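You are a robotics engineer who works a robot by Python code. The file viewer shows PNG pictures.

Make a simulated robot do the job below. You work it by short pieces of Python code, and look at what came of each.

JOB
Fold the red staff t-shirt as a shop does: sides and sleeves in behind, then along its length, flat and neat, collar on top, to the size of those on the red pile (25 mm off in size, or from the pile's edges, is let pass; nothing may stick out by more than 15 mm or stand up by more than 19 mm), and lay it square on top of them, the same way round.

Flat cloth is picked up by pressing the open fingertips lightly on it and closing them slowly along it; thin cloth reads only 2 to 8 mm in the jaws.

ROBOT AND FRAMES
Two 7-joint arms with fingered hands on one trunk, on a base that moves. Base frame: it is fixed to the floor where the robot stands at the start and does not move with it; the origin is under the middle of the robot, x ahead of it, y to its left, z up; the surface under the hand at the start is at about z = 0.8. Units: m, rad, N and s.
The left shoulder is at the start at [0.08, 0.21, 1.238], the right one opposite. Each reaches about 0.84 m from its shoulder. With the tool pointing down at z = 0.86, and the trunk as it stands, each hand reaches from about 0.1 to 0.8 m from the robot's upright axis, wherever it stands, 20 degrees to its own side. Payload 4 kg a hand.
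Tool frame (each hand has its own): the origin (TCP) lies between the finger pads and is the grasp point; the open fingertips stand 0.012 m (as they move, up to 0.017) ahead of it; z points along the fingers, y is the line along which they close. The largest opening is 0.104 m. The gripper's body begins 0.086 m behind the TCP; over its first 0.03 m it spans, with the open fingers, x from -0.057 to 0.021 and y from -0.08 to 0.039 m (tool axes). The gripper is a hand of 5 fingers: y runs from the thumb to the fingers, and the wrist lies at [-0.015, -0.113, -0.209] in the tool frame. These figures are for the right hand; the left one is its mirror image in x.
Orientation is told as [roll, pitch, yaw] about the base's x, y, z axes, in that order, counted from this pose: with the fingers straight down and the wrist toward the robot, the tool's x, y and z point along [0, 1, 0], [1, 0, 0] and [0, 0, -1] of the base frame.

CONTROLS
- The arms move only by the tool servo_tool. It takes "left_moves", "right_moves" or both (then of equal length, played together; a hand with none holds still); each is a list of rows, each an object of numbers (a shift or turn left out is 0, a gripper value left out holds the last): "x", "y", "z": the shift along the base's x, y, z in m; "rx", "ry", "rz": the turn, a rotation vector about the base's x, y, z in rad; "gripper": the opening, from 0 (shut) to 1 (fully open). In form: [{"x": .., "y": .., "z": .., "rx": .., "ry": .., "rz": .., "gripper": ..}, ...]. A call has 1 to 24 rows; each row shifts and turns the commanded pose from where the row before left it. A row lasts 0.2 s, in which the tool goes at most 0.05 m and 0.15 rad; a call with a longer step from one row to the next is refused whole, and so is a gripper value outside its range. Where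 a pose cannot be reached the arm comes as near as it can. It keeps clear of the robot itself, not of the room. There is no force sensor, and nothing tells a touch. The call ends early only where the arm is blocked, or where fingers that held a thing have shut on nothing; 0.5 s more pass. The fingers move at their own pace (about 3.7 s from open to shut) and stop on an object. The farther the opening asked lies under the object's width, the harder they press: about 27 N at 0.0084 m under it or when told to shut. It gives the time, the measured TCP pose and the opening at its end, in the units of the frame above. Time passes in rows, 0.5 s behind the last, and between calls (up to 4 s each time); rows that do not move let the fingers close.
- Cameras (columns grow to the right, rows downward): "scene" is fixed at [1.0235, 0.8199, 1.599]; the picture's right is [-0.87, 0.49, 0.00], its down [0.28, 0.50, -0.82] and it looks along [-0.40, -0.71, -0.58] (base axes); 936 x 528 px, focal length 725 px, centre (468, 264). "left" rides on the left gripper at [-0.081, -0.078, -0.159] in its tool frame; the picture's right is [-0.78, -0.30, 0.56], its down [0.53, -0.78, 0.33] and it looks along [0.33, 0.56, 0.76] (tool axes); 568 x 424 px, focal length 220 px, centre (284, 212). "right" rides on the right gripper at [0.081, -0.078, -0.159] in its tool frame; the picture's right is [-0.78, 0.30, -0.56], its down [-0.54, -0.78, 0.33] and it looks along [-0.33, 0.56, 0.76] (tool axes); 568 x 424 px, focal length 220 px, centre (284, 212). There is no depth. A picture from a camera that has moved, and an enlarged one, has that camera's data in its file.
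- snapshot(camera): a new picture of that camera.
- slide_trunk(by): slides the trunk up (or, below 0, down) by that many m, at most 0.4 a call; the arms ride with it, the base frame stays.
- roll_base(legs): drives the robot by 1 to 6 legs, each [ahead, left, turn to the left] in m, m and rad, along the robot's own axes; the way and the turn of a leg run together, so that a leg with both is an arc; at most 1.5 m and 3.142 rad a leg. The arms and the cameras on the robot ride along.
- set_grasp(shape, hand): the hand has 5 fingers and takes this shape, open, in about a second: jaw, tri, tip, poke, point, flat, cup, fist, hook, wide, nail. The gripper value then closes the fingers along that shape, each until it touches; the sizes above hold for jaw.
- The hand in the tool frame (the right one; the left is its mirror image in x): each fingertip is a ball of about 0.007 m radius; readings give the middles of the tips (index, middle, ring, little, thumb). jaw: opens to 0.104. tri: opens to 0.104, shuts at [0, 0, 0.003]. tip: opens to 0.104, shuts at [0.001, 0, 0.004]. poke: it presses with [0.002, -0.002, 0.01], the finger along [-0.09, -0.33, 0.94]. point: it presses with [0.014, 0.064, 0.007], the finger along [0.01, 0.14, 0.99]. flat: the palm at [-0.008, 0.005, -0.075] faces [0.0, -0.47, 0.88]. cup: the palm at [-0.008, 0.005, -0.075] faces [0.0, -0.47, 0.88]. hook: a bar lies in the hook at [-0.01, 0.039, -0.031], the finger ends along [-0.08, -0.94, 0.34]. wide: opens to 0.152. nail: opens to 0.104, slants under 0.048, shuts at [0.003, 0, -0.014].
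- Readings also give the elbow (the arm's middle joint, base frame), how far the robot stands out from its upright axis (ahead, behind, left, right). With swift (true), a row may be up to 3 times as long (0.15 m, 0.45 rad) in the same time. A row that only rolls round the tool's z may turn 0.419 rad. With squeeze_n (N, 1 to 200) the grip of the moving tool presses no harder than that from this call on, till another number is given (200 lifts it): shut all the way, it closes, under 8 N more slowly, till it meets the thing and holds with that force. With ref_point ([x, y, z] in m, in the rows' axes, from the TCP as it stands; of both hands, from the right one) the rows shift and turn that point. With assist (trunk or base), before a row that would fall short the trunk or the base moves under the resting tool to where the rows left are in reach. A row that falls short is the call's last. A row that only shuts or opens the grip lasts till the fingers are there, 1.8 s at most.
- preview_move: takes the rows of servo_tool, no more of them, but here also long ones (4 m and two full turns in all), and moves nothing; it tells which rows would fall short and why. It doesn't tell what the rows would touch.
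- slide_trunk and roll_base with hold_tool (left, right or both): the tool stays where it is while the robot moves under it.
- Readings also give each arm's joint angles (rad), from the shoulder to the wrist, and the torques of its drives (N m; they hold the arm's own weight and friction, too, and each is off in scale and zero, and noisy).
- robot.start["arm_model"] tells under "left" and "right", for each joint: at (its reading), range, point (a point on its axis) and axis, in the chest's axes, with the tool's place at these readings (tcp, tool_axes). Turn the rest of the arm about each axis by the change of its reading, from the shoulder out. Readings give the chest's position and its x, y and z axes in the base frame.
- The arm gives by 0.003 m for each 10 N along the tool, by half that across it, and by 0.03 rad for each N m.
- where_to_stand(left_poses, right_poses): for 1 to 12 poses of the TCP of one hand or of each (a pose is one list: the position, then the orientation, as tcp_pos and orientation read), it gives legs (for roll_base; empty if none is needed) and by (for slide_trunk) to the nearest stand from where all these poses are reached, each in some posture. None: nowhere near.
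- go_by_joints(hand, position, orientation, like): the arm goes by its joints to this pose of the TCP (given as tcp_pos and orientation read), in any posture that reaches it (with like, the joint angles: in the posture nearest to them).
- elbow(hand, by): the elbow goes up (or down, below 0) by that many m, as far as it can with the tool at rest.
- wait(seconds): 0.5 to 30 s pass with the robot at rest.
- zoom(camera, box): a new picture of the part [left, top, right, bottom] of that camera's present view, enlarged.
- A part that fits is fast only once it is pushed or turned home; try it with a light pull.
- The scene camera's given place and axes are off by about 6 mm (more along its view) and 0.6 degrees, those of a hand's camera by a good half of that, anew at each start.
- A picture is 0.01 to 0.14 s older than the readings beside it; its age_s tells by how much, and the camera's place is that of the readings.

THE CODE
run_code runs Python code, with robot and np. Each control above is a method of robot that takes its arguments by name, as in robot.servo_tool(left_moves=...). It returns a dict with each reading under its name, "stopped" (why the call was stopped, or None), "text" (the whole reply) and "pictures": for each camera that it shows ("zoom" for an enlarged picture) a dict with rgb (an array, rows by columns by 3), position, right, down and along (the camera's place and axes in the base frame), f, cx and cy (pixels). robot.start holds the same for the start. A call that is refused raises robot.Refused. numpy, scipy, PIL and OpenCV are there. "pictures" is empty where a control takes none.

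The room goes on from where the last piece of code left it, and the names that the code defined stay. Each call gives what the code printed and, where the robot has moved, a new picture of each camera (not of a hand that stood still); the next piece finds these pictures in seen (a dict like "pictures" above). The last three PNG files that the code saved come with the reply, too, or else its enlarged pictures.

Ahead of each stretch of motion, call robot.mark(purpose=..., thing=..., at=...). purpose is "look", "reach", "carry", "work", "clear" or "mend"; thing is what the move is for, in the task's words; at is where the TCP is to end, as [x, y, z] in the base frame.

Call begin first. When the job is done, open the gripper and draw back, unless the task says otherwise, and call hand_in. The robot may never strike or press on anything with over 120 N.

Request:
begin()

```text
The code runs in /workdir/runs/start0.
clock: 0.0
left_tcp_pos: [0.4088, 0.2253, 1.0174]
left_orientation: [0.0, 0.002, 0.0]
left_grip_width: 0.1037
left_shape: jaw
left_fingertips: [[-0.0058, 0.0586, 0.0026], [0.011, 0.0584, 0.0037], [0.0279, 0.06, -0.0001], [0.0429, 0.0572, -0.0186], [0.0, -0.0591, 0.0022]]
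left_joint angles: [1.19, 0.913, -1.278, 2.276, 0.696, -1.705, 0.679]
left_joint torques: [-0.73, 9.74, 5.01, 2.25, -0.71, 0.63, -0.04]
left_elbow: [0.149, 0.434, 1.05]
right_tcp_pos: [0.4765, -0.1279, 1.111]
right_orientation: [-0.002, 0.002, 0.0]
right_grip_width: 0.1037
right_shape: jaw
right_fingertips: [[0.0055, 0.0573, 0.0027], [-0.0106, 0.059, 0.0043], [-0.0287, 0.0583, -0.0001], [-0.0431, 0.0566, -0.0191], [0.0001, -0.0582, 0.0018]]
right_joint angles: [-1.049, 1.293, 1.004, 1.963, -1.045, -1.7, -0.637]
right_joint torques: [-0.85, 8.22, -3.82, 0.32, 0.39, 0.66, 0.07]
right_elbow: [0.208, 0.046, 1.145]
trunk travel left (down, up): [-0.613, 0.227]
robot x, y, heading: [0.0003, 0.0005, -0.002]
stands out: [0.55, 0.27, 0.51, 0.3]
chest position: [0.0026, 0.0015, 1.2379]
chest axes: [[1.0, 0.0, -0.0021], [0.0, 1.0, -0.0012], [0.0021, 0.0012, 1.0]]
at 0 s; pictures: scene, right, left
```

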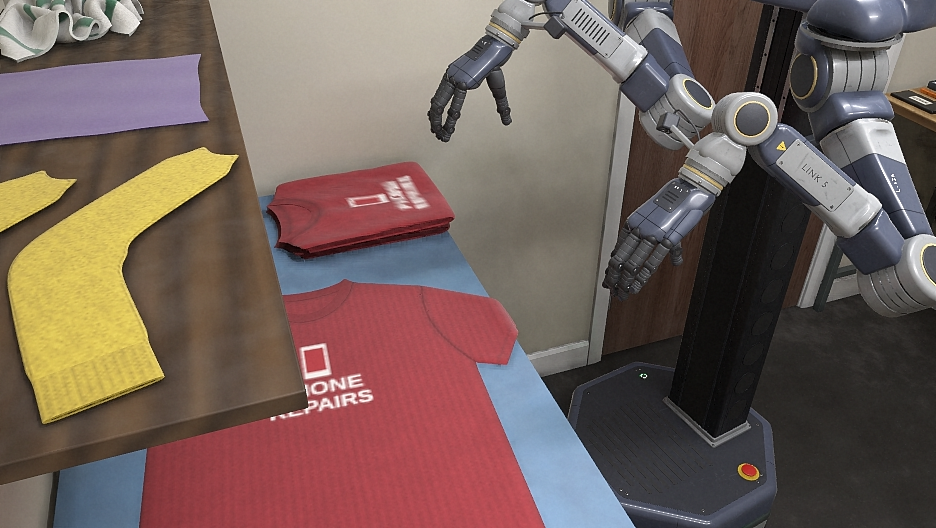

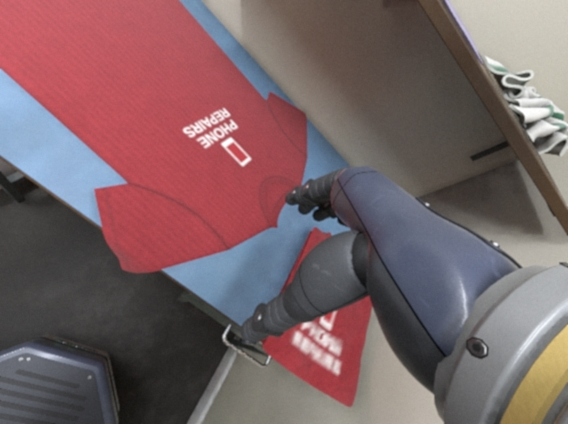

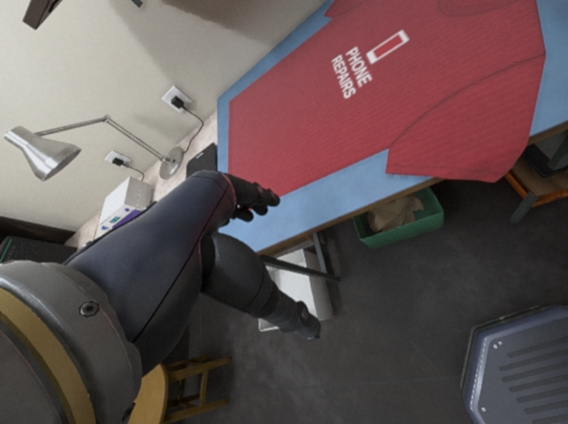

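```python
import numpy as np, cv2, json
from PIL import Image
S=robot.start
print(S.keys())
for k,v in S['pictures'].items():
    print(k,{a:(b if a!='rgb' else b.shape) for a,b in v.items()})
print(S['arm_model'])
print(S['text'])
for k,v in S['pictures'].items():
    im=Image.fromarray(v['rgb']); im=im.resize((im.width*2,im.height*2),Image.LANCZOS); im.save(f's_{k}.png')
```

```text
dict_keys(['stopped', 'text', 'clock', 'left_tcp_pos', 'left_orientation', 'left_grip_width', 'left_shape', 'left_fingertips', 'left_joint angles', 'left_joint torques', 'left_elbow', 'right_tcp_pos', 'right_orientation', 'right_grip_width', 'right_shape', 'right_fingertips', 'right_joint angles', 'right_joint torques', 'right_elbow', 'trunk travel left (down, up)', 'robot x, y, heading', 'stands out', 'chest position', 'chest axes', 'pictures', 'arm_model'])
scene {'position': array([1.0235, 0.8199, 1.599 ]), 'right': array([-0.8716,  0.4902,  0.    ]), 'down': array([ 0.2823,  0.502 , -0.8175]), 'along': array([-0.4007, -0.7126, -0.5759]), 'f': 725.3, 'cx': 468.0, 'cy': 264.0, 'age_s': 0.025, 'rgb': (528, 936, 3)}
right {'position': array([ 0.3991, -0.0467,  1.2695]), 'right': array([ 0.2973, -0.775 ,  0.5577]), 'down': array([-0.7775, -0.5356, -0.3297]), 'along': array([ 0.5542, -0.3356, -0.7617]), 'f': 220.0, 'cx': 284.0, 'cy': 212.0, 'age_s': 0.05, 'rgb': (424, 568, 3)}
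left {'position': array([0.331 , 0.1441, 1.1763]), 'right': array([-0.2967, -0.7769, -0.5554]), 'down': array([-0.777 ,  0.5345, -0.3325]), 'along': array([ 0.5551,  0.3329, -0.7622]), 'f': 220.0, 'cx': 284.0, 'cy': 212.0, 'age_s': 0.033, 'rgb': (424, 568, 3)}
{'left': {'at': [1.19014, 0.91351, -1.27688, 2.27678, 0.69586, -1.70431, 0.67876], 'range': [[-1.8675, 1.8675], [-1.15192, 2.16421], [-2.56563, 2.56563], [0.03491, 2.56563], [-2.86234, 2.86234], [-2.00713, 2.00713], [-3.00197, 3.00197]], 'point': [[0.0772, 0.2084, 0.0705], [0.0774, 0.2085, 0.0005], [0.104, 0.2747, -0.0543], [0.1469, 0.433, -0.187], [0.1813, 0.3645, -0.1258], [0.2903, 0.2374, -0.0093], [0.3326, 0.2375, -0.065]], 'axis': [[-0.0021, -0.0012, 1.0], [0.9285, -0.3715, 0.0015], [-0.2953, -0.7357, 0.6095], [0.0534, -0.6497, -0.7583], [-0.5343, 0.623, -0.5713], [-0.4999, -0.7779, -0.3808], [-0.6044, -0.0015, 0.7966]], 'slides': [False, False, False, False, False, False, False], 'tcp': [0.4045, 0.2228, -0.2182], 'tool_axes': [[-0.0004, 1.0, 0.0016], [1.0, 0.0004, 0.0033], [0.0033, 0.0016, -1.0]]}, 'right': {'at': [-1.04824, 1.29294, 1.00391, 1.96367, -1.04598, -1.6996, -0.63774], 'range': [[-1.8675, 1.8675], [-1.15192, 2.16421], [-2.56563, 2.56563], [0.03491, 2.56563], [-2.86234, 2.86234], [-2.00713, 2.00713], [-3.00197, 3.00197]], 'point': [[0.0772, -0.2116, 0.07], [0.0774, -0.2115, 0.0], [0.1206, -0.1365, -0.0245], [0.2055, 0.0445, -0.092], [0.244, -0.0254, -0.035], [0.3579, -0.1459, 0.0838], [0.4001, -0.1458, 0.028]], 'axis': [[0.0021, 0.0012, -1.0], [0.8665, -0.4991, 0.0012], [0.4806, 0.8336, -0.2722], [0.3516, -0.4675, -0.811], [0.5581, -0.5908, 0.5826], [-0.4743, -0.8033, -0.3603], [0.6035, 0.0013, -0.7973]], 'slides': [False, False, False, False, False, False, False], 'tcp': [0.4718, -0.1306, -0.1251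], 'tool_axes': [[-0.0006, 1.0, 0.0012], [1.0, 0.0006, 0.0021], [0.0021, 0.0012, -1.0]]}}
clock: 0.0
left_tcp_pos: [0.4088, 0.2253, 1.0174]
left_orientation: [0.0, 0.002, 0.0]
left_grip_width: 0.1037
left_shape: jaw
left_fingertips: [[-0.0058, 0.0586, 0.0026], [0.011, 0.0584, 0.0037], [0.0279, 0.06, -0.0001], [0.0429, 0.0572, -0.0186], [0.0, -0.0591, 0.0022]]
left_joint angles: [1.19, 0.913, -1.278, 2.276, 0.696, -1.705, 0.679]
left_joint torques: [-0.73, 9.74, 5.01, 2.25, -0.71, 0.63, -0.04]
left_elbow: [0.149, 0.434, 1.05]
right_tcp_pos: [0.4765, -0.1279, 1.111]
right_orientation: [-0.002, 0.002, 0.0]
right_grip_width: 0.1037
right_shape: jaw
right_fingertips: [[0.0055, 0.0573, 0.0027], [-0.0106, 0.059, 0.0043], [-0.0287, 0.0583, -0.0001], [-0.0431, 0.0566, -0.0191], [0.0001, -0.0582, 0.0018]]
right_joint angles: [-1.049, 1.293, 1.004, 1.963, -1.045, -1.7, -0.637]
right_joint torques: [-0.85, 8.22, -3.82, 0.32, 0.39, 0.66, 0.07]
right_elbow: [0.208, 0.046, 1.145]
trunk travel left (down, up): [-0.613, 0.227]
robot x, y, heading: [0.0003, 0.0005, -0.002]
stands out: [0.55, 0.27, 0.51, 0.3]
chest position: [0.0026, 0.0015, 1.2379]
chest axes: [[1.0, 0.0, -0.0021], [0.0, 1.0, -0.0012], [0.0021, 0.0012, 1.0]]
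at 0 s; pictures: s_scene.png, s_right.png, s_left.png
```

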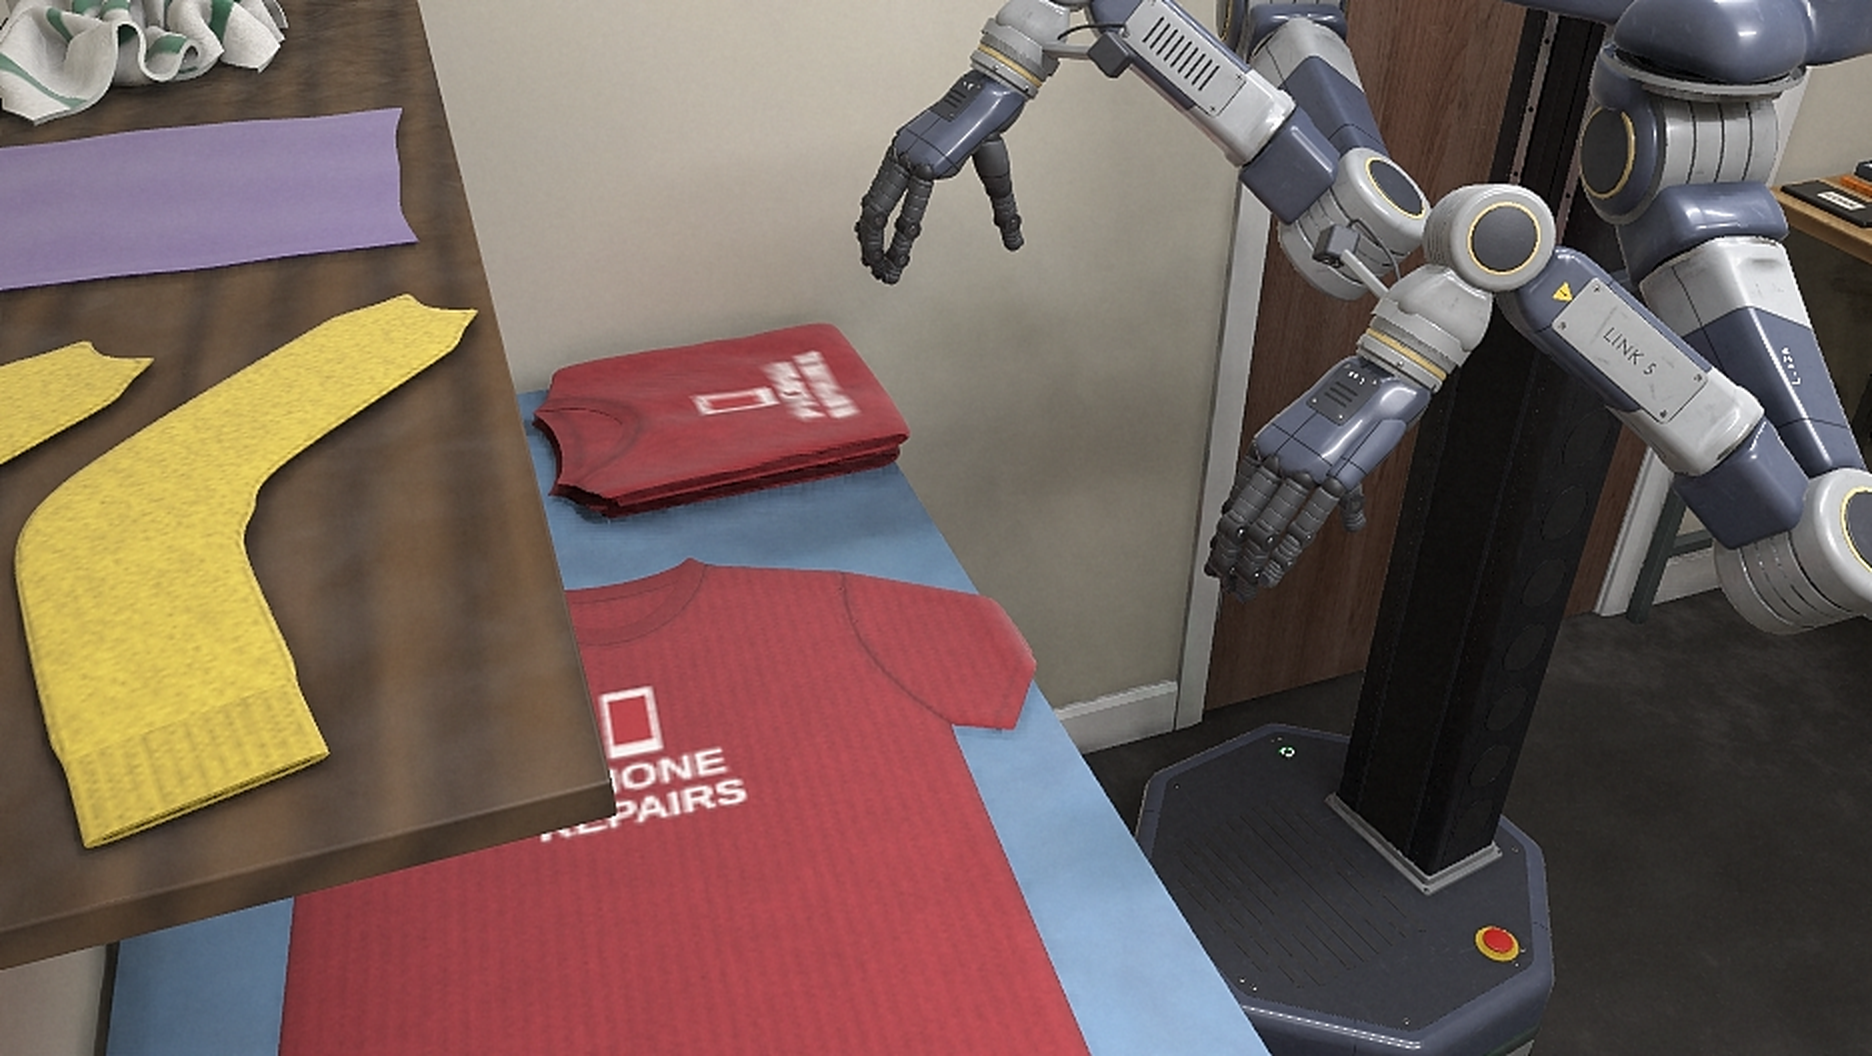

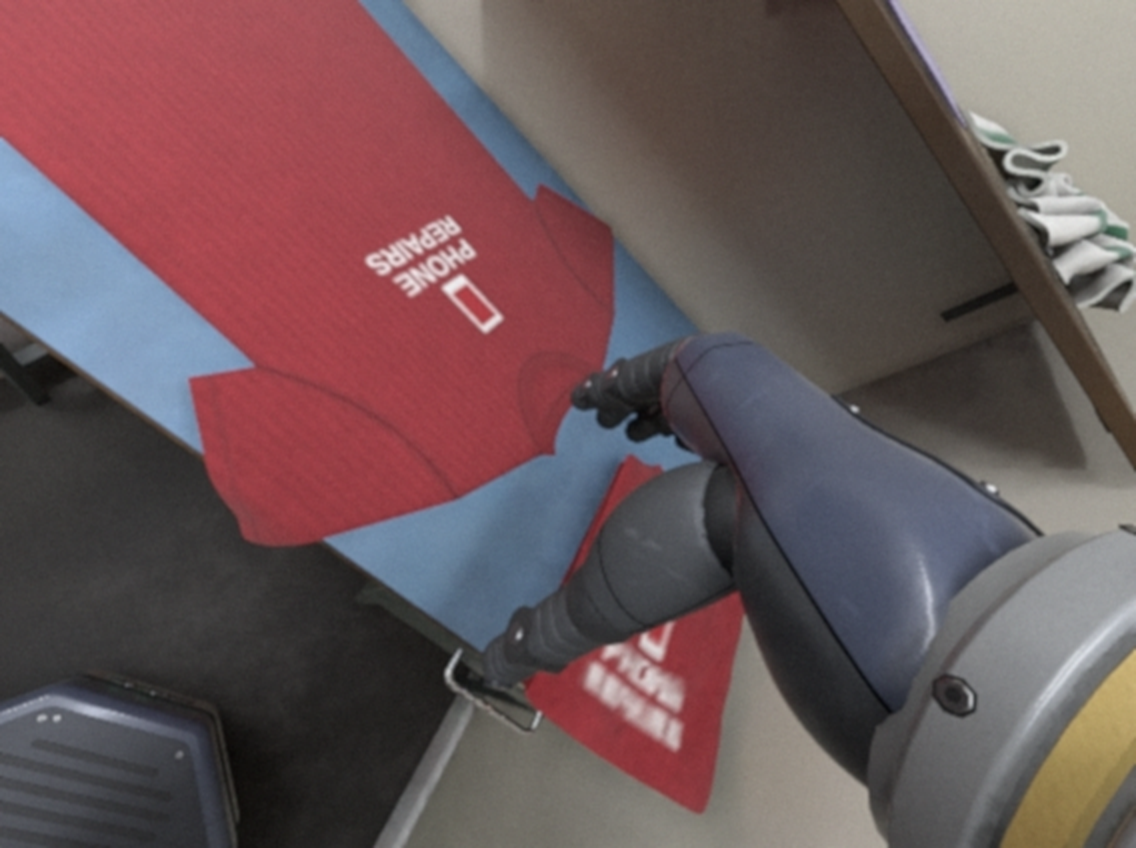

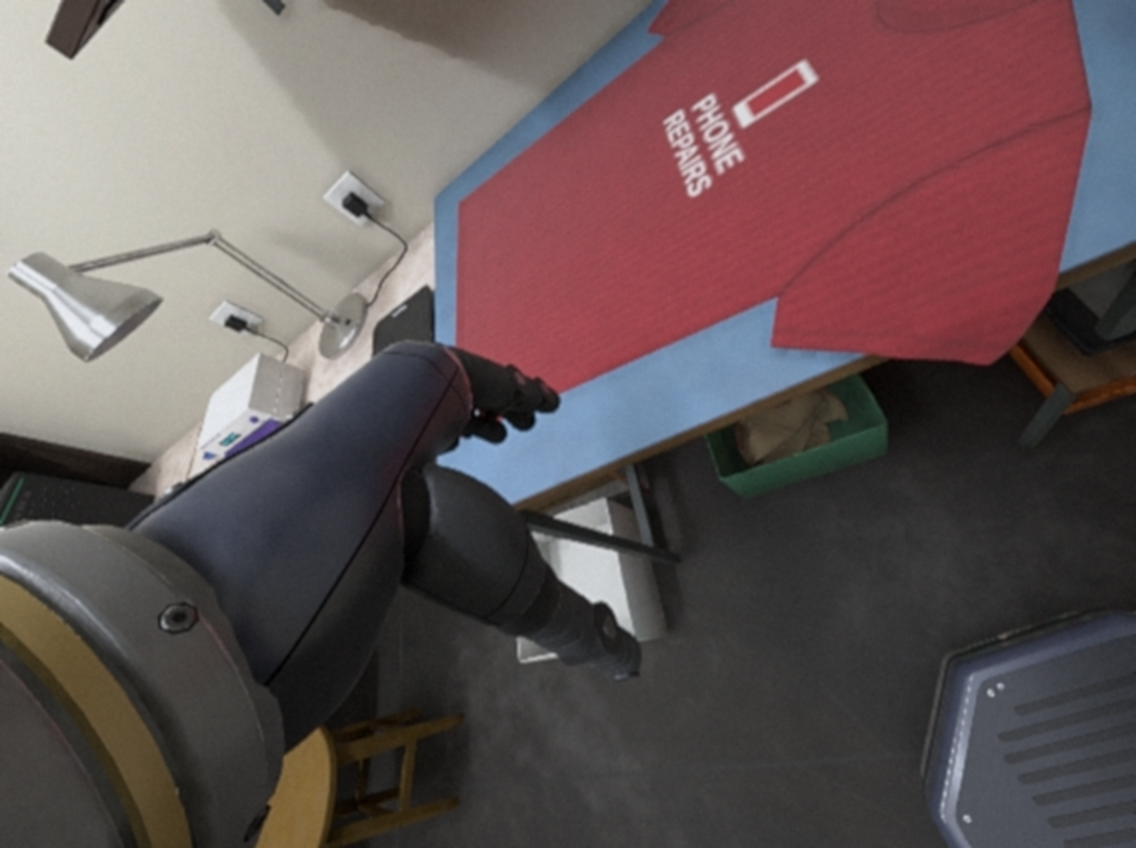

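```python
P0=S['pictures']
def ray(c,u,v):
    d=c['along']+c['right']*(u-c['cx'])/c['f']+c['down']*(v-c['cy'])/c['f']
    return np.array(c['position']),d/np.linalg.norm(d)
def onz(c,u,v,z):
    p,d=ray(c,u,v); return p+d*(z-p[2])/d[2]
def proj(c,X):
    X=np.asarray(X,float)-c['position']
    a=X@c['along']
    return np.stack([c['cx']+c['f']*(X@c['right'])/a, c['cy']+c['f']*(X@c['down'])/a],-1)
def tri(obs):
    A=np.zeros((3,3));b=np.zeros(3)
    for c,u,v in obs:
        p,d=ray(c,u,v);M=np.eye(3)-np.outer(d,d);A+=M;b+=M@p
    X=np.linalg.solve(A,b)
    return X,[np.round(proj(c,X)-[u,v],1).tolist() for c,u,v in obs]
def ortho(c,z,xr=(0.25,1.15),yr=(-0.75,0.85),res=0.001,grid=True):
    # picture: up=+x, right=-y
    xs=np.arange(xr[1],xr[0],-res); ys=np.arange(yr[1],yr[0],-res)
    Y,X=np.meshgrid(ys,xs)
    W=np.stack([X,Y,np.full_like(X,z)],-1)
    uv=proj(c,W).astype(np.float32)-0.5
    a=(W-c['position'])@c['along']
    im=cv2.remap(np.ascontiguousarray(c['rgb']),uv[...,0],uv[...,1],cv2.INTER_CUBIC)
    im[a<=0]=0
    if grid:
        ov=im.copy()
        for x in np.arange(np.ceil(xr[0]*20)/20,xr[1],0.05):
            r=int(round((xr[1]-x)/res)); cv2.line(ov,(0,r),(im.shape[1],r),(255,255,255),1)
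        for y in np.arange(np.ceil(yr[0]*20)/20,yr[1],0.05):
            r=int(round((yr[1]-y)/res)); cv2.line(ov,(r,0),(r,im.shape[0]),(255,255,255),1)
        im=cv2.addWeighted(im,0.75,ov,0.25,0)
        for x in np.arange(np.ceil(xr[0]*10)/10,xr[1],0.1):
            r=int(round((xr[1]-x)/res)); cv2.putText(im,f'{x:.1f}',(2,r+4),0,0.45,(255,255,0),1)
        for y in np.arange(np.ceil(yr[0]*10)/10,yr[1],0.1):
            r=int(round((yr[1]-y)/res)); cv2.putText(im,f'{y:.1f}',(r-12,14),0,0.45,(255,255,0),1)
    return im
def save(im,n): Image.fromarray(im).save(n)
sc,ri,le=P0['scene'],P0['right'],P0['left']
pts={'armpit near':[(sc,953/2,725/2),(ri,255/2,366/2),(le,778/2,297/2)],
'sleeve low corner':[(sc,1013/2,730/2),(ri,190/2,379/2),(le,772/2,346/2)],
'shoulder near':[(sc,845/2,572/2),(ri,459/2,498/2),(le,1091/2,110/2)],
'collar near':[(sc,690/2,558/2),(ri,554/2,454/2)],
'phone c1':[(sc,652/2,686/2),(ri,484/2,334/2),(le,818/2,78/2)],
'phone c2':[(sc,663/2,750/2),(ri,441/2,290/2),(le,742/2,128/2)],
'pile corner':[(sc,832/2,325/2),(ri,702/2,812/2)],
'pile collar':[(sc,553/2,492/2),(ri,630/2,455/2)],
}
for k,v in pts.items(): print(k,*tri(v))
for k in P0: save(ortho(P0[k],0.80),f'o_{k}.png')
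```

```text
armpit near [0.58802243 0.07136906 0.79817061] [[-0.7, -1.7], [1.8, 0.6], [-2.1, 2.4]]
sleeve low corner [0.54832804 0.10058154 0.79761272] [[-0.2, -1.4], [2.5, 0.5], [-1.9, 2.1]]
shoulder near [ 0.57159831 -0.1622642   0.79541002] [[-1.8, -2.4], [-0.4, 0.3], [-3.0, 3.9]]
collar near [ 0.68859596 -0.25064653  0.79363091] [[-1.1, -0.9], [-0.9, 0.3]]
phone c1 [ 0.78400052 -0.09283549  0.80067581] [[-1.5, -2.7], [0.2, -0.1], [-1.2, 3.4]]
phone c2 [ 0.80309691 -0.01732765  0.79908206] [[-1.7, -2.5], [0.1, -0.2], [-0.5, 2.6]]
pile corner [ 0.37633133 -0.58697025  0.80871553] [[-1.0, -1.1], [-1.4, 0.3]]
pile collar [ 0.76732505 -0.37716424  0.80622545] [[4.8, 5.1], [4.3, -1.2]]
at 0 s; pictures: o_scene.png, o_right.png, o_left.png
```

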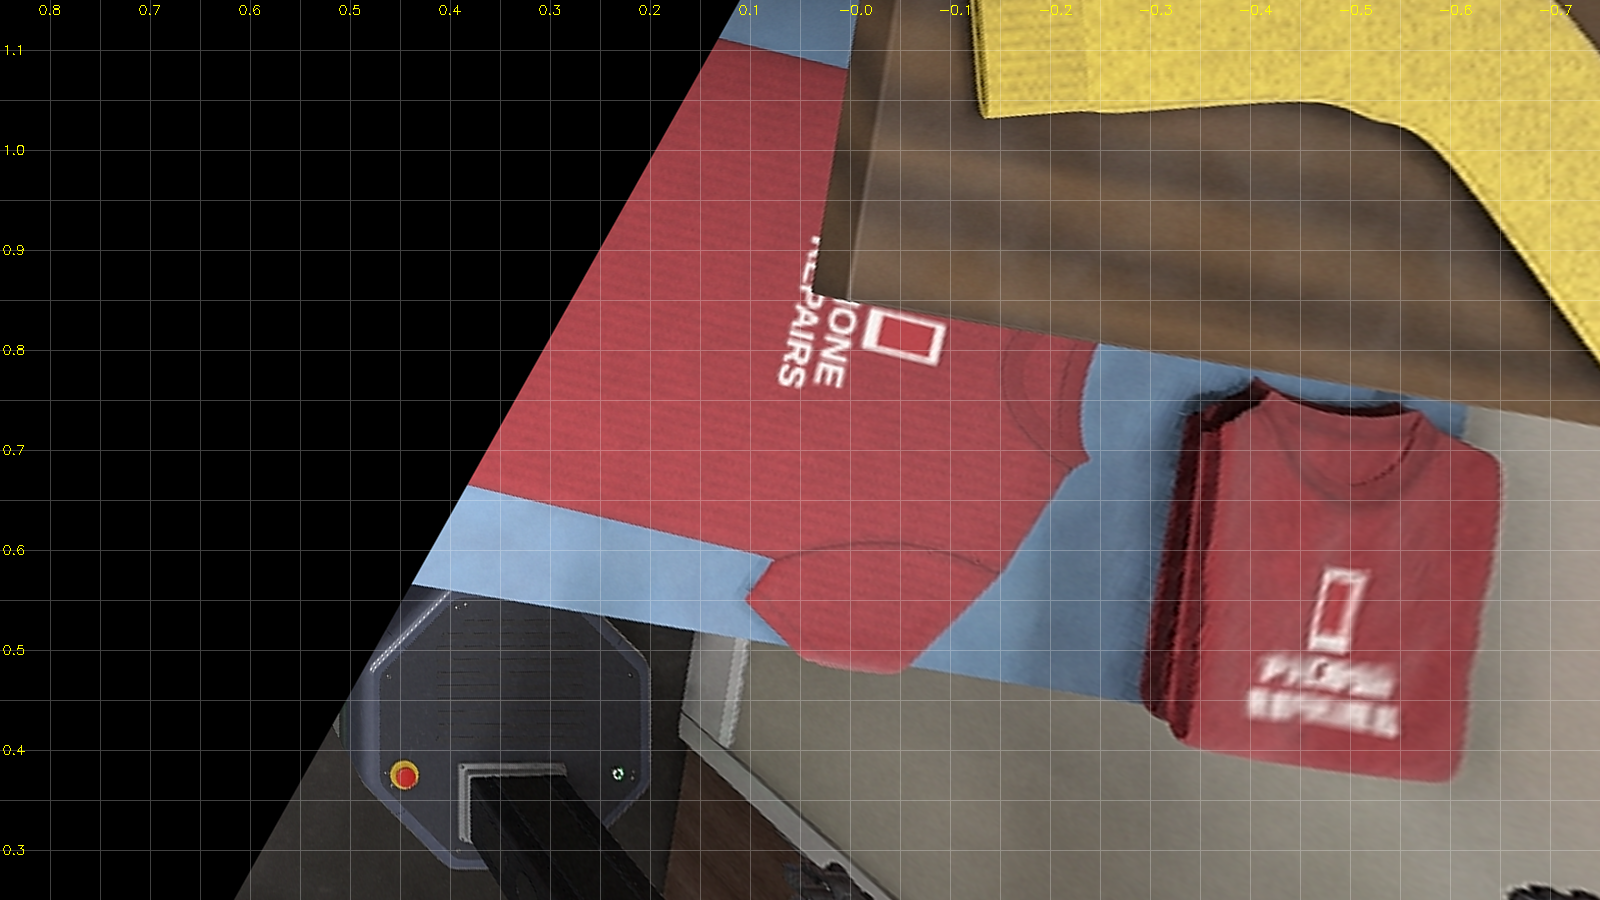

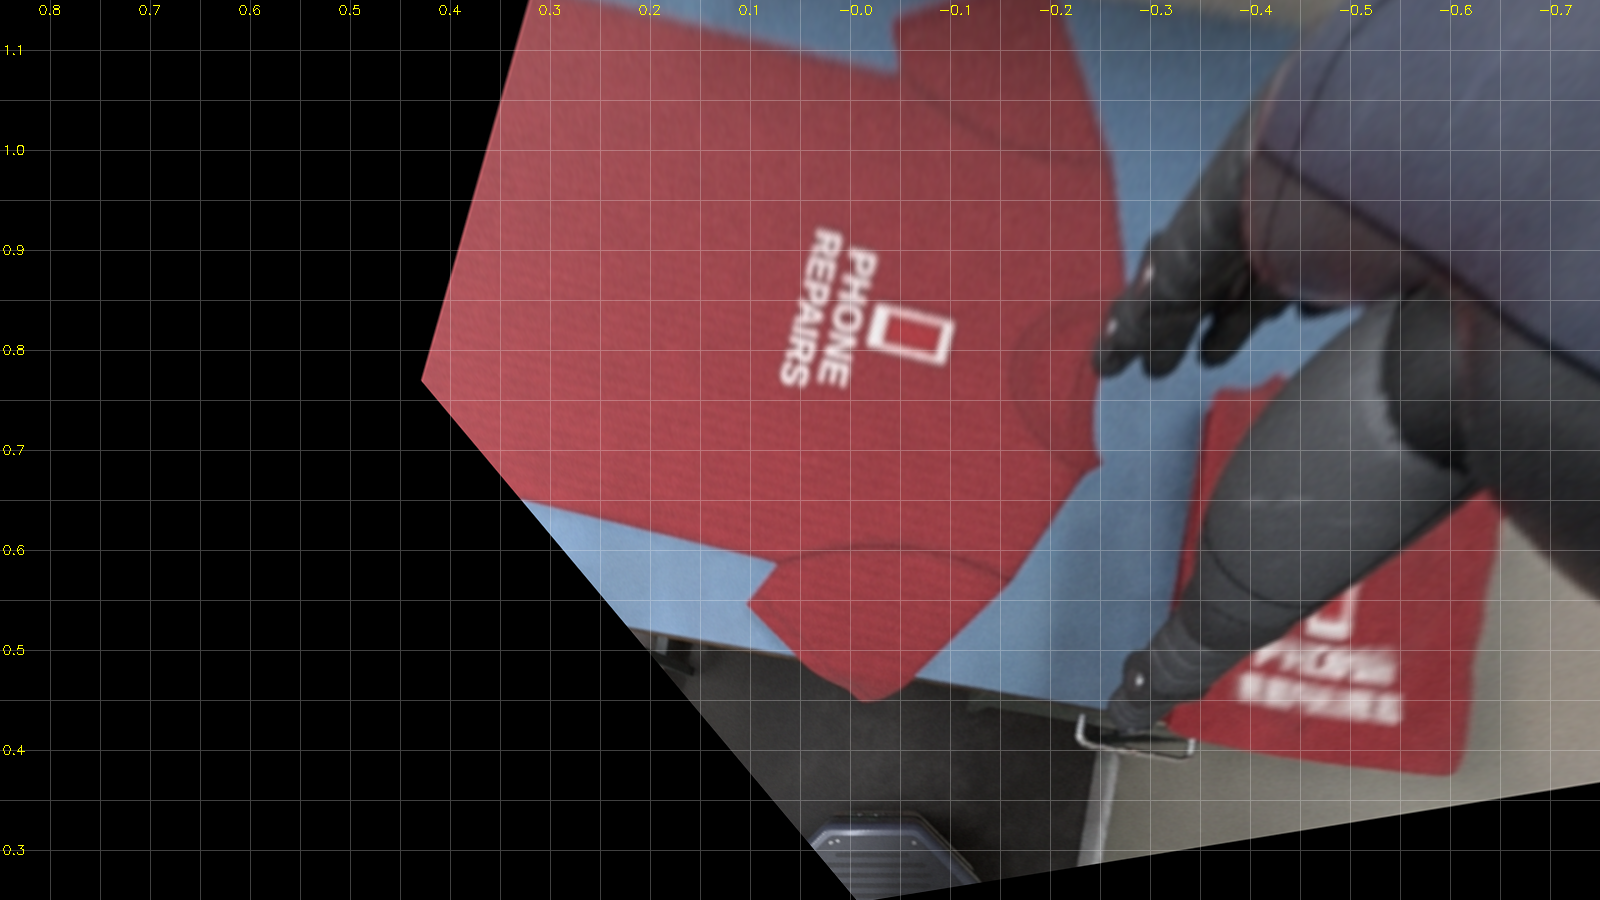

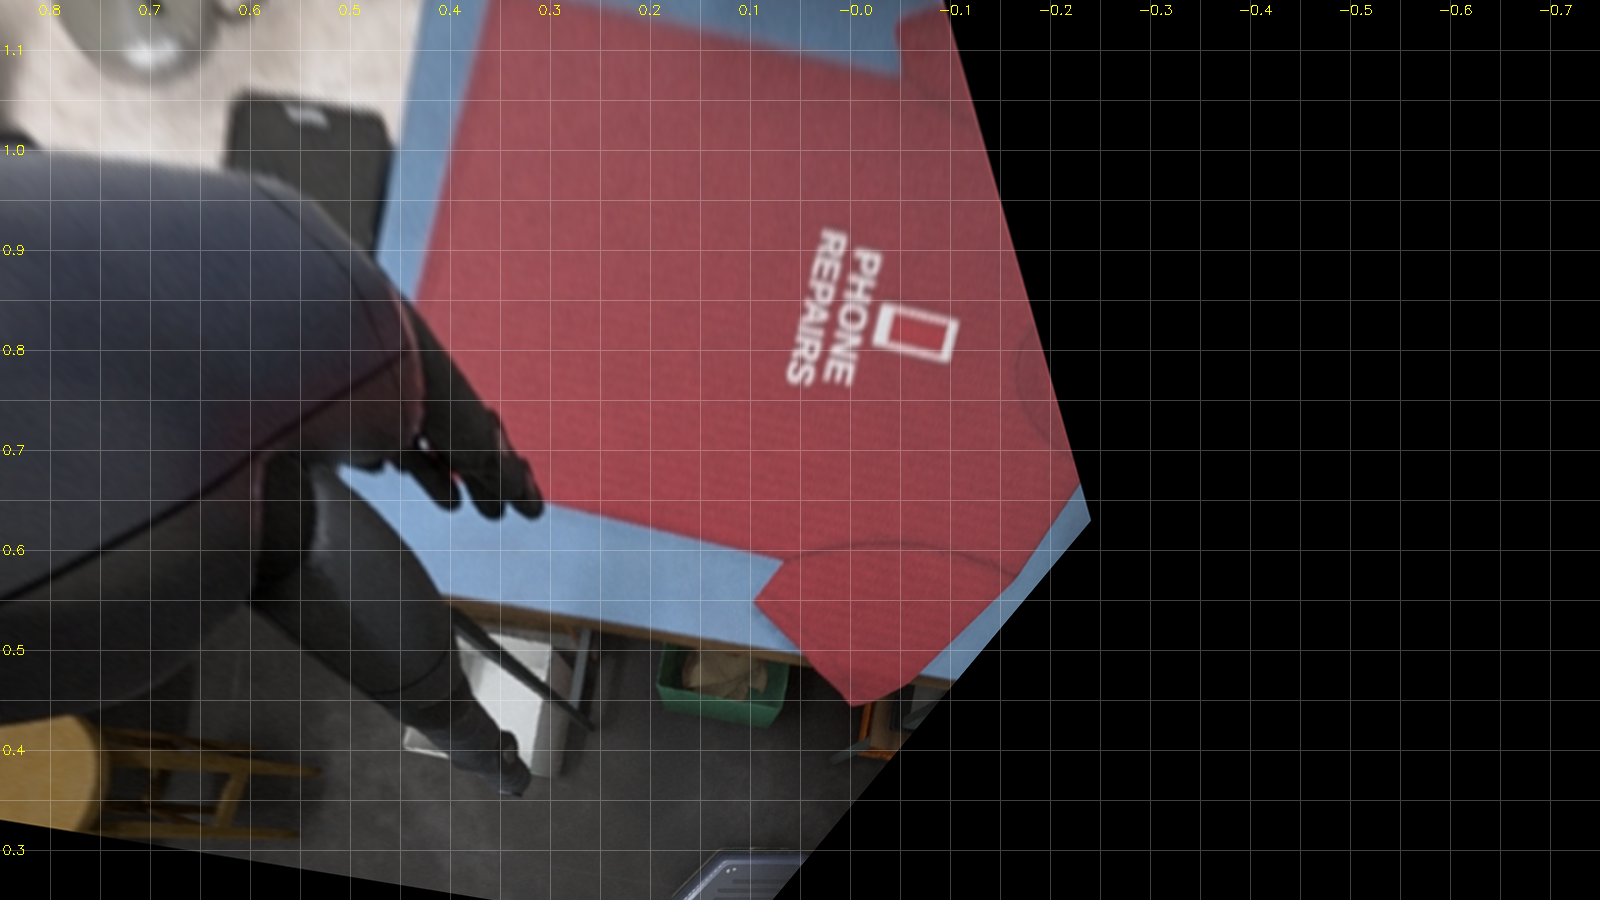

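```python
z1=robot.zoom(camera='scene',box=[250,140,480,290])['pictures']['zoom']
print({a:(b if a!='rgb' else b.shape) for a,b in z1.items()})
save(z1['rgb'],'z1.png')
z2=robot.zoom(camera='right',box=[200,200,400,424])['pictures']['zoom']
save(z2['rgb'],'z2.png')
im=np.concatenate([ortho(P0[k],0.797,xr=(0.3,1.4),yr=(-0.75,0.85),res=0.0015) for k in ['right','left']],0)
save(im,'o.png')
```

```text
{'position': array([1.0235, 0.8199, 1.599 ]), 'right': array([-0.8716,  0.4902,  0.    ]), 'down': array([ 0.2823,  0.502 , -0.8175]), 'along': array([-0.4007, -0.7126, -0.5759]), 'f': 2553.2, 'cx': 830.6, 'cy': 436.5, 'age_s': 0.025, 'rgb': (528, 936, 3)}
at 0 s; pictures: z1.png, z2.png, o.png
```

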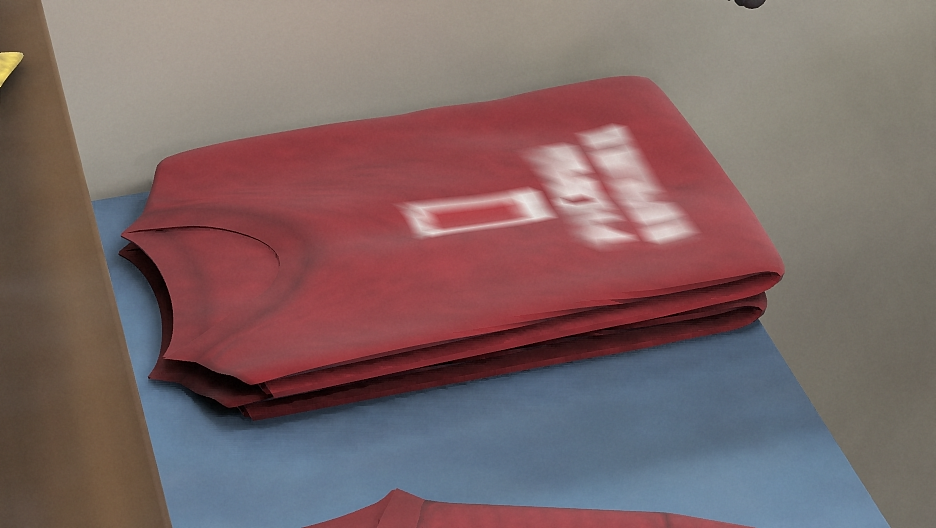

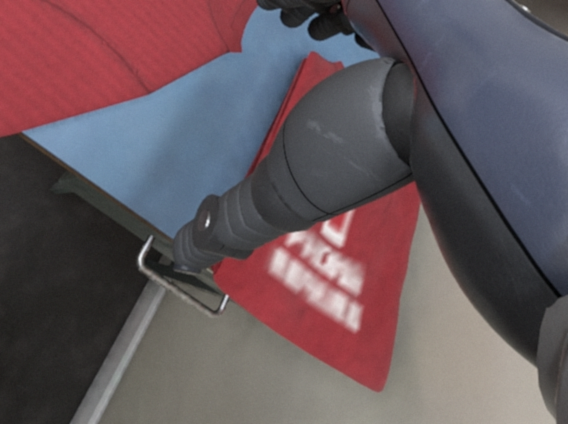

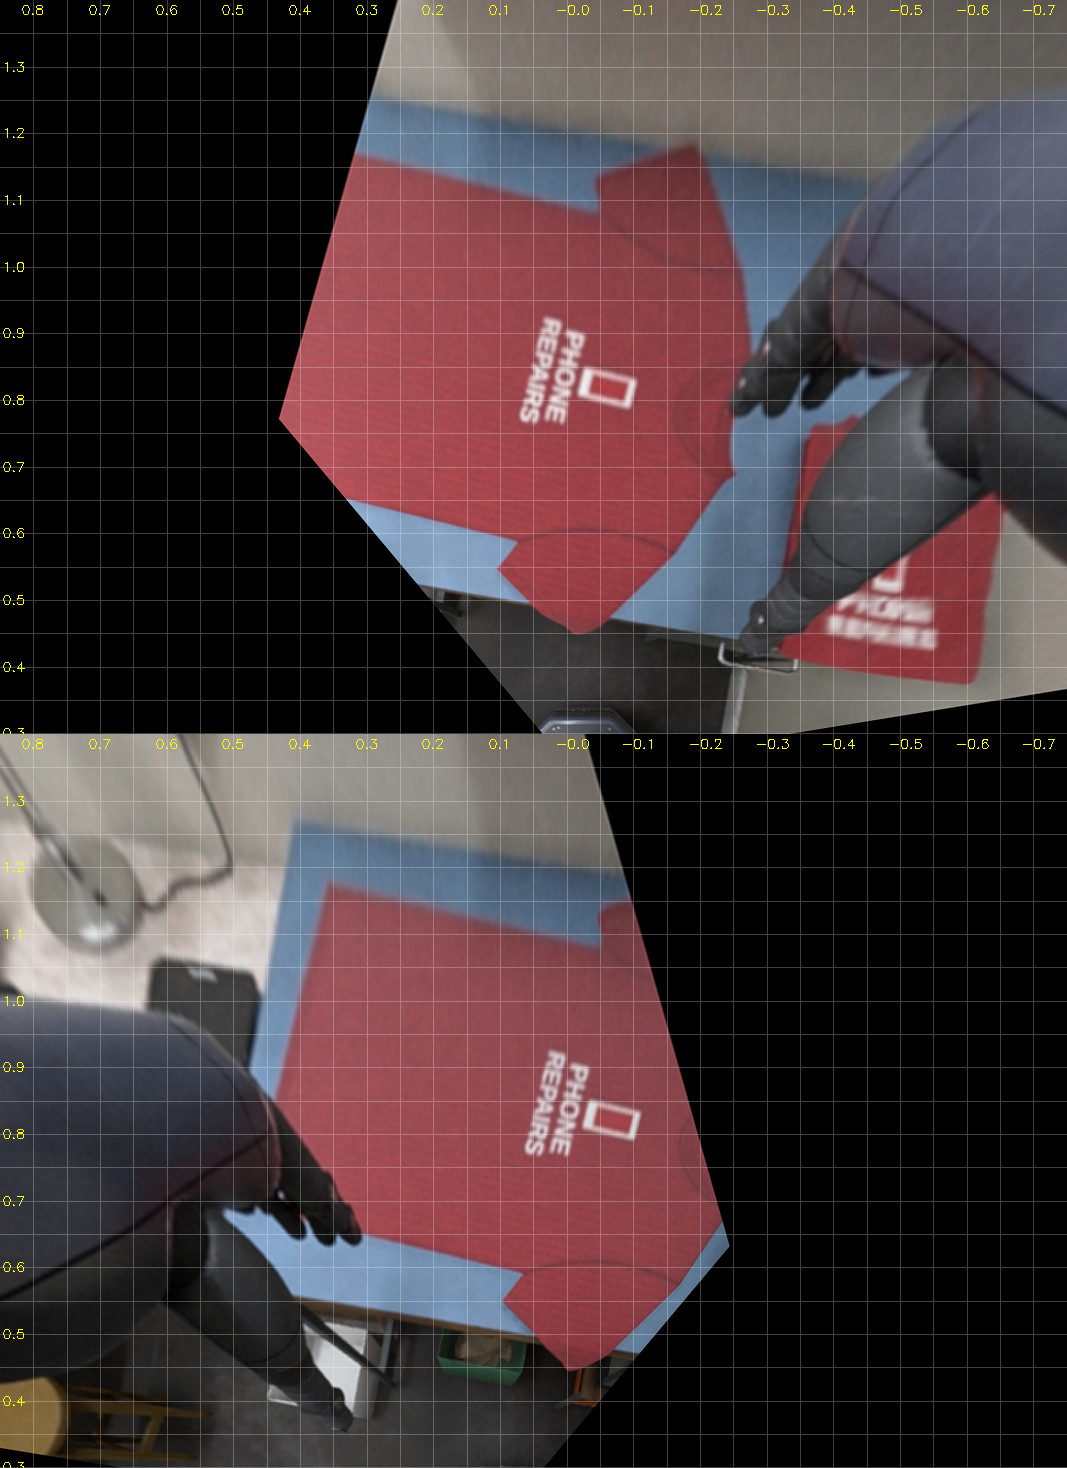

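```python
import time
print('shelf corner top',tri([(sc,612/2,783/2),(le,47/2,42/2)]))
print('shelf corner bot',tri([(sc,616/2,815/2),(le,72/2,58/2)]))
# shelf front edge as line: intersect planes
def plane(c,a,b):
    p,d1=ray(c,*a);_,d2=ray(c,*b);n=np.cross(d1,d2);n/=np.linalg.norm(n);return n,n@p
def line2(pl1,pl2,ys=(-0.5,0,0.5)):
    out=[]
    for y in ys:
        out.append(np.linalg.solve(np.array([pl1[0],pl2[0],[0,1,0]]),[pl1[1],pl2[1],y]))
    return np.round(out,3)
print('shelf top front edge',line2(plane(sc,(418/2,0),(612/2,783/2)),plane(ri,(886/2,0),(1136/2,405/2))))
print('shelf bottom front edge (right cam) at z', [np.round(onz(ri,838/2,0,z),3) for z in (1.30,1.32,1.34)])
print('table front edge',line2(plane(sc,(898/2,463/2),(1268/2,1055/2)),plane(ri,(0,312/2),(480/2,652/2))))
print('table front edge',line2(plane(sc,(898/2,463/2),(1268/2,1055/2)),plane(le,(516/2,503/2),(1136/2,242/2))))
print('skirting',onz(sc,1085/2,753/2,0),onz(sc,1175/2,730/2,0),onz(sc,1203/2,722/2,0),onz(sc,1360/2,672/2,0))
print('table right end',onz(z1,92,200,0.797),onz(z1,150,193,0.797))
print('table corner far left',onz(le,436/2,197/2,0.797),' left edge',onz(le,434/2,335/2,0.797))
print('green bin', [np.round(onz(le,u/2,v/2,0),3) for u,v in [(742,497),(887,452)]])
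print('leg',np.round(onz(le,680/2,560/2,0),3),'white',np.round(onz(le,665/2,637/2,0),3),np.round(onz(le,520/2,660/2,0),3),'stool leg',np.round(onz(le,1027/2,447/2,0),3),'chair',np.round(onz(le,463/2,720/2,0),3),np.round(onz(le,458/2,803/2,0),3))
print('sleeve tip',tri([(ri,247/2,541/2),(le,990/2,364/2)]))
zz=robot.zoom(camera='left',box=[230,130,568,383])['pictures']['zoom'];save(zz['rgb'],'z1.png')
zz=robot.zoom(camera='left',box=[0,0,200,150])['pictures']['zoom'];save(zz['rgb'],'z2.png')
zz=robot.zoom(camera='scene',box=[380,270,560,380])['pictures']['zoom'];save(zz['rgb'],'z3.png')
```

```text
shelf corner top (array([0.94721086, 0.4546228 , 1.24576081]), [[-3.2, -4.4], [1.2, 2.7]])
shelf corner bot (array([0.94788795, 0.45428387, 1.23038737]), [[-3.4, -4.4], [1.0, 2.7]])
shelf top front edge [[ 0.787 -0.5    1.259]
 [ 0.87   0.     1.257]
 [ 0.954  0.5    1.255]]
shelf bottom front edge (right cam) at z [array([-0.046,  0.042,  1.3  ]), array([-0.338,  0.1  ,  1.32 ]), array([-0.63 ,  0.158,  1.34 ])]
table front edge [[ 0.4   -0.5    0.782]
 [ 0.487  0.     0.785]
 [ 0.573  0.5    0.788]]
table front edge [[ 0.406 -0.5    0.794]
 [ 0.491  0.     0.793]
 [ 0.575  0.5    0.793]]
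skirting [ 0.00762257 -0.50986957  0.        ] [-0.14720965 -0.48280443  0.        ] [-0.19780434 -0.47575615  0.        ] [-0.50343177 -0.44431581  0.        ]
table right end [ 0.74336506 -0.62464616  0.797     ] [ 0.70896694 -0.61542941  0.797     ]
table corner far left [1.26571707 0.40369601 0.797     ]  left edge [0.9099951 0.4769338 0.797    ]
green bin [array([0.681, 0.274, 0.   ]), array([ 0.619, -0.051,  0.   ])]
leg [0.611 0.495 0.   ] white [0.459 0.617 0.   ] [0.559 1.086 0.   ] stool leg [ 0.508 -0.245  0.   ] chair [0.473 1.354 0.   ] [0.279 1.421 0.   ]
sleeve tip (array([ 0.45121094, -0.01199185,  0.77491904]), [[0.1, -0.4], [0.7, 0.2]])
at 0 s; pictures: z1.png, z2.png, z3.png
```

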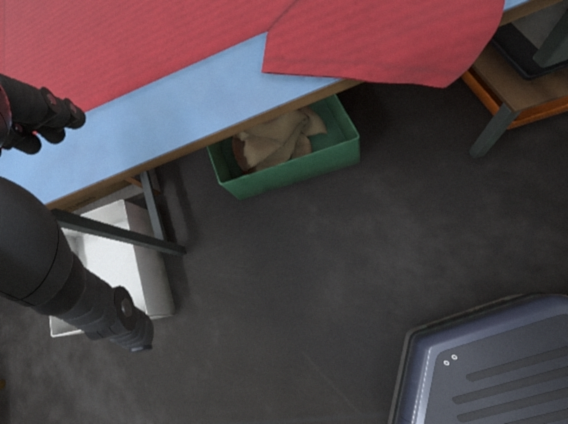

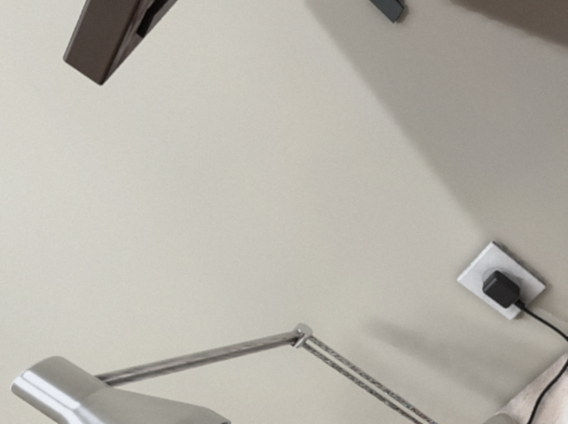

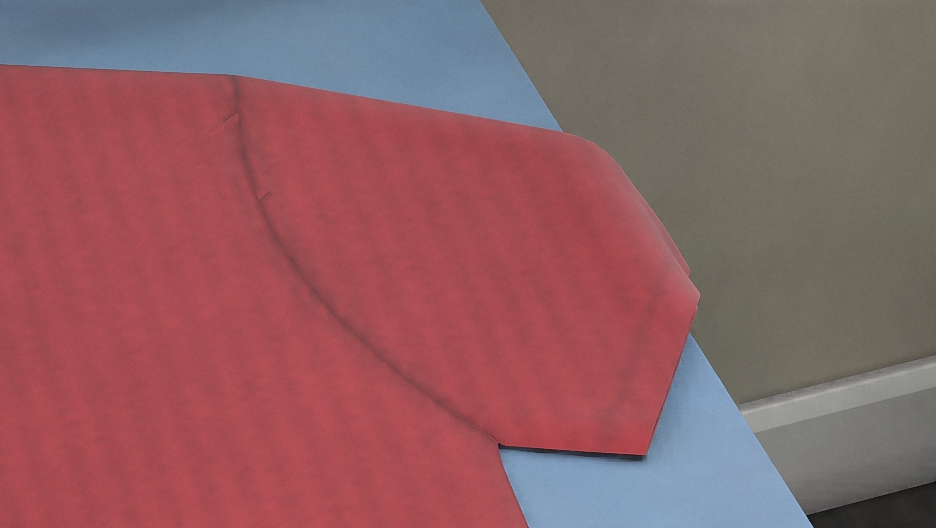

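```python
zz=robot.zoom(camera='scene',box=[270,260,426,348])['pictures']['zoom'];save(zz['rgb'],'z1.png')
zA=robot.zoom(camera='scene',box=[255,180,411,268])['pictures']['zoom'];save(zA['rgb'],'z2.png')
zB=robot.zoom(camera='scene',box=[340,155,496,243])['pictures']['zoom'];save(zB['rgb'],'z3.png')
```

```text
at 0 s; pictures: z1.png, z2.png, z3.png
```

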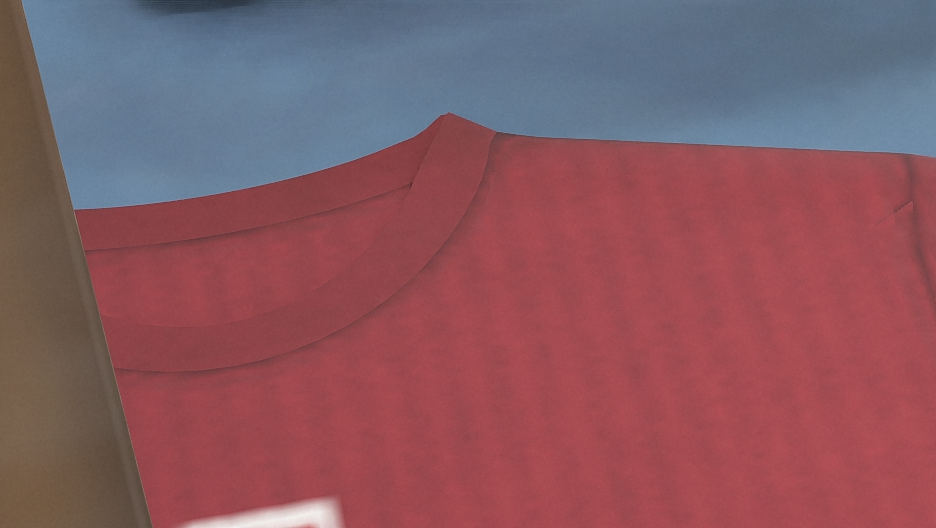

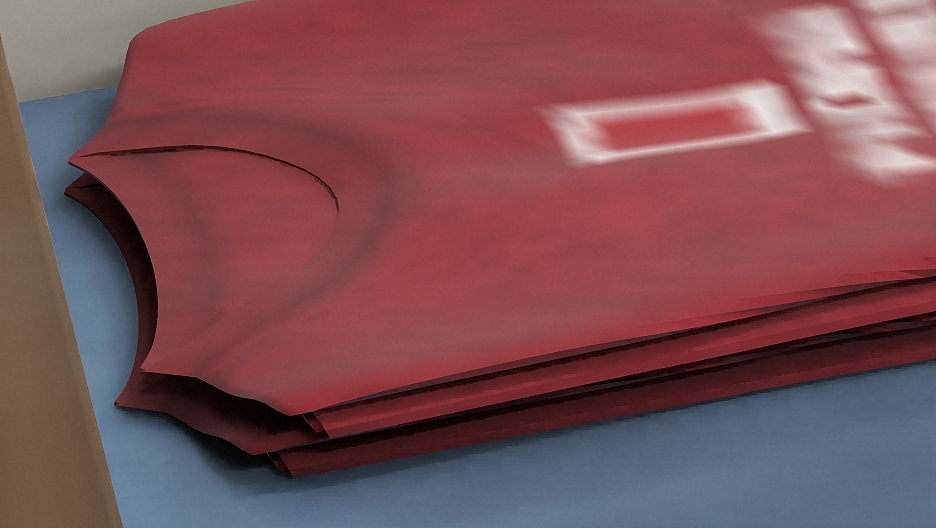

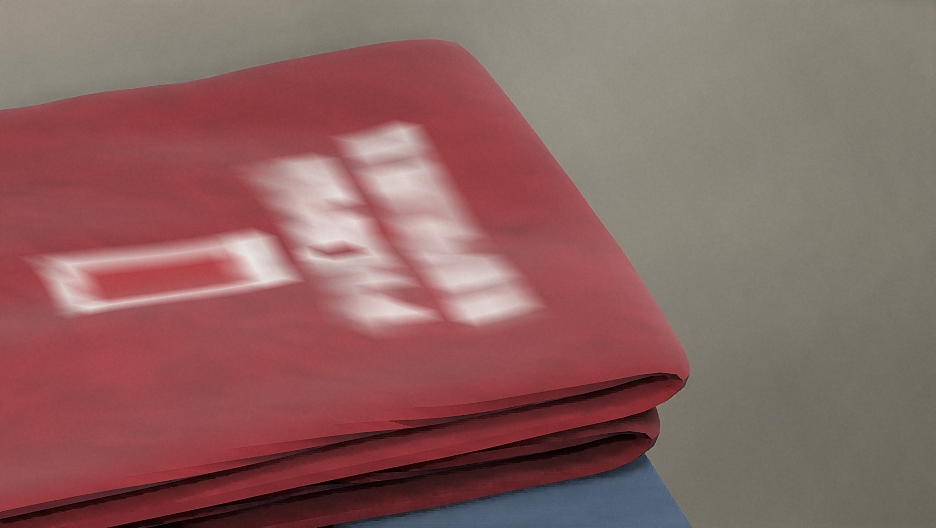

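```python
from scipy.optimize import least_squares
from scipy.spatial.transform import Rotation as Rot
import shutil, importlib.util, os
print('gcc',shutil.which('gcc'),shutil.which('cc'),'numba',importlib.util.find_spec('numba') is not None,'mpl',importlib.util.find_spec('matplotlib') is not None,os.cpu_count())
TH=np.radians(-9.5)
EU=np.array([np.cos(TH),np.sin(TH),0]);EV=np.array([-np.sin(TH),np.cos(TH),0]);EZ=np.array([0,0,1.])
RT=np.stack([EU,EV,EZ],1)   # table -> base
def T2B(p): return np.asarray(p,float)@RT.T
def B2T(p): return np.asarray(p,float)@RT
def orthoT(c,z,ur=(0.35,1.25),vr=(-0.6,0.75),res=0.001,grid=True):
    us=np.arange(ur[1],ur[0],-res); vs=np.arange(vr[1],vr[0],-res)
    V,U=np.meshgrid(vs,us)
    W=T2B(np.stack([U,V,np.full_like(U,z)],-1))
    uv=proj(c,W).astype(np.float32)-0.5
    a=(W-c['position'])@c['along']
    im=cv2.remap(np.ascontiguousarray(c['rgb']),uv[...,0],uv[...,1],cv2.INTER_CUBIC)
    im[a<=0]=0
    if grid: im=gridT(im,ur,vr,res)
    return im
def gridT(im,ur,vr,res):
    ov=im.copy()
    for x in np.arange(np.ceil(ur[0]*20)/20,ur[1],0.05):
        r=int(round((ur[1]-x)/res)); cv2.line(ov,(0,r),(im.shape[1],r),(255,255,255),1)
    for y in np.arange(np.ceil(vr[0]*20)/20,vr[1],0.05):
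        r=int(round((vr[1]-y)/res)); cv2.line(ov,(r,0),(r,im.shape[0]),(255,255,255),1)
    im=cv2.addWeighted(im,0.75,ov,0.25,0)
    for x in np.arange(np.ceil(ur[0]*10)/10,ur[1],0.1):
        r=int(round((ur[1]-x)/res)); cv2.putText(im,f'{x:.1f}',(2,r+4),0,0.45,(255,255,0),1)
    for y in np.arange(np.ceil(vr[0]*10)/10,vr[1],0.1):
        r=int(round((vr[1]-y)/res)); cv2.putText(im,f'{y:.1f}',(r-12,14),0,0.45,(255,255,0),1)
    return im
for k in P0: save(orthoT(P0[k],0.797),f'o_{k}.png')
```

```text
gcc None None numba False mpl False 2
at 0 s; pictures: o_scene.png, o_right.png, o_left.png
```

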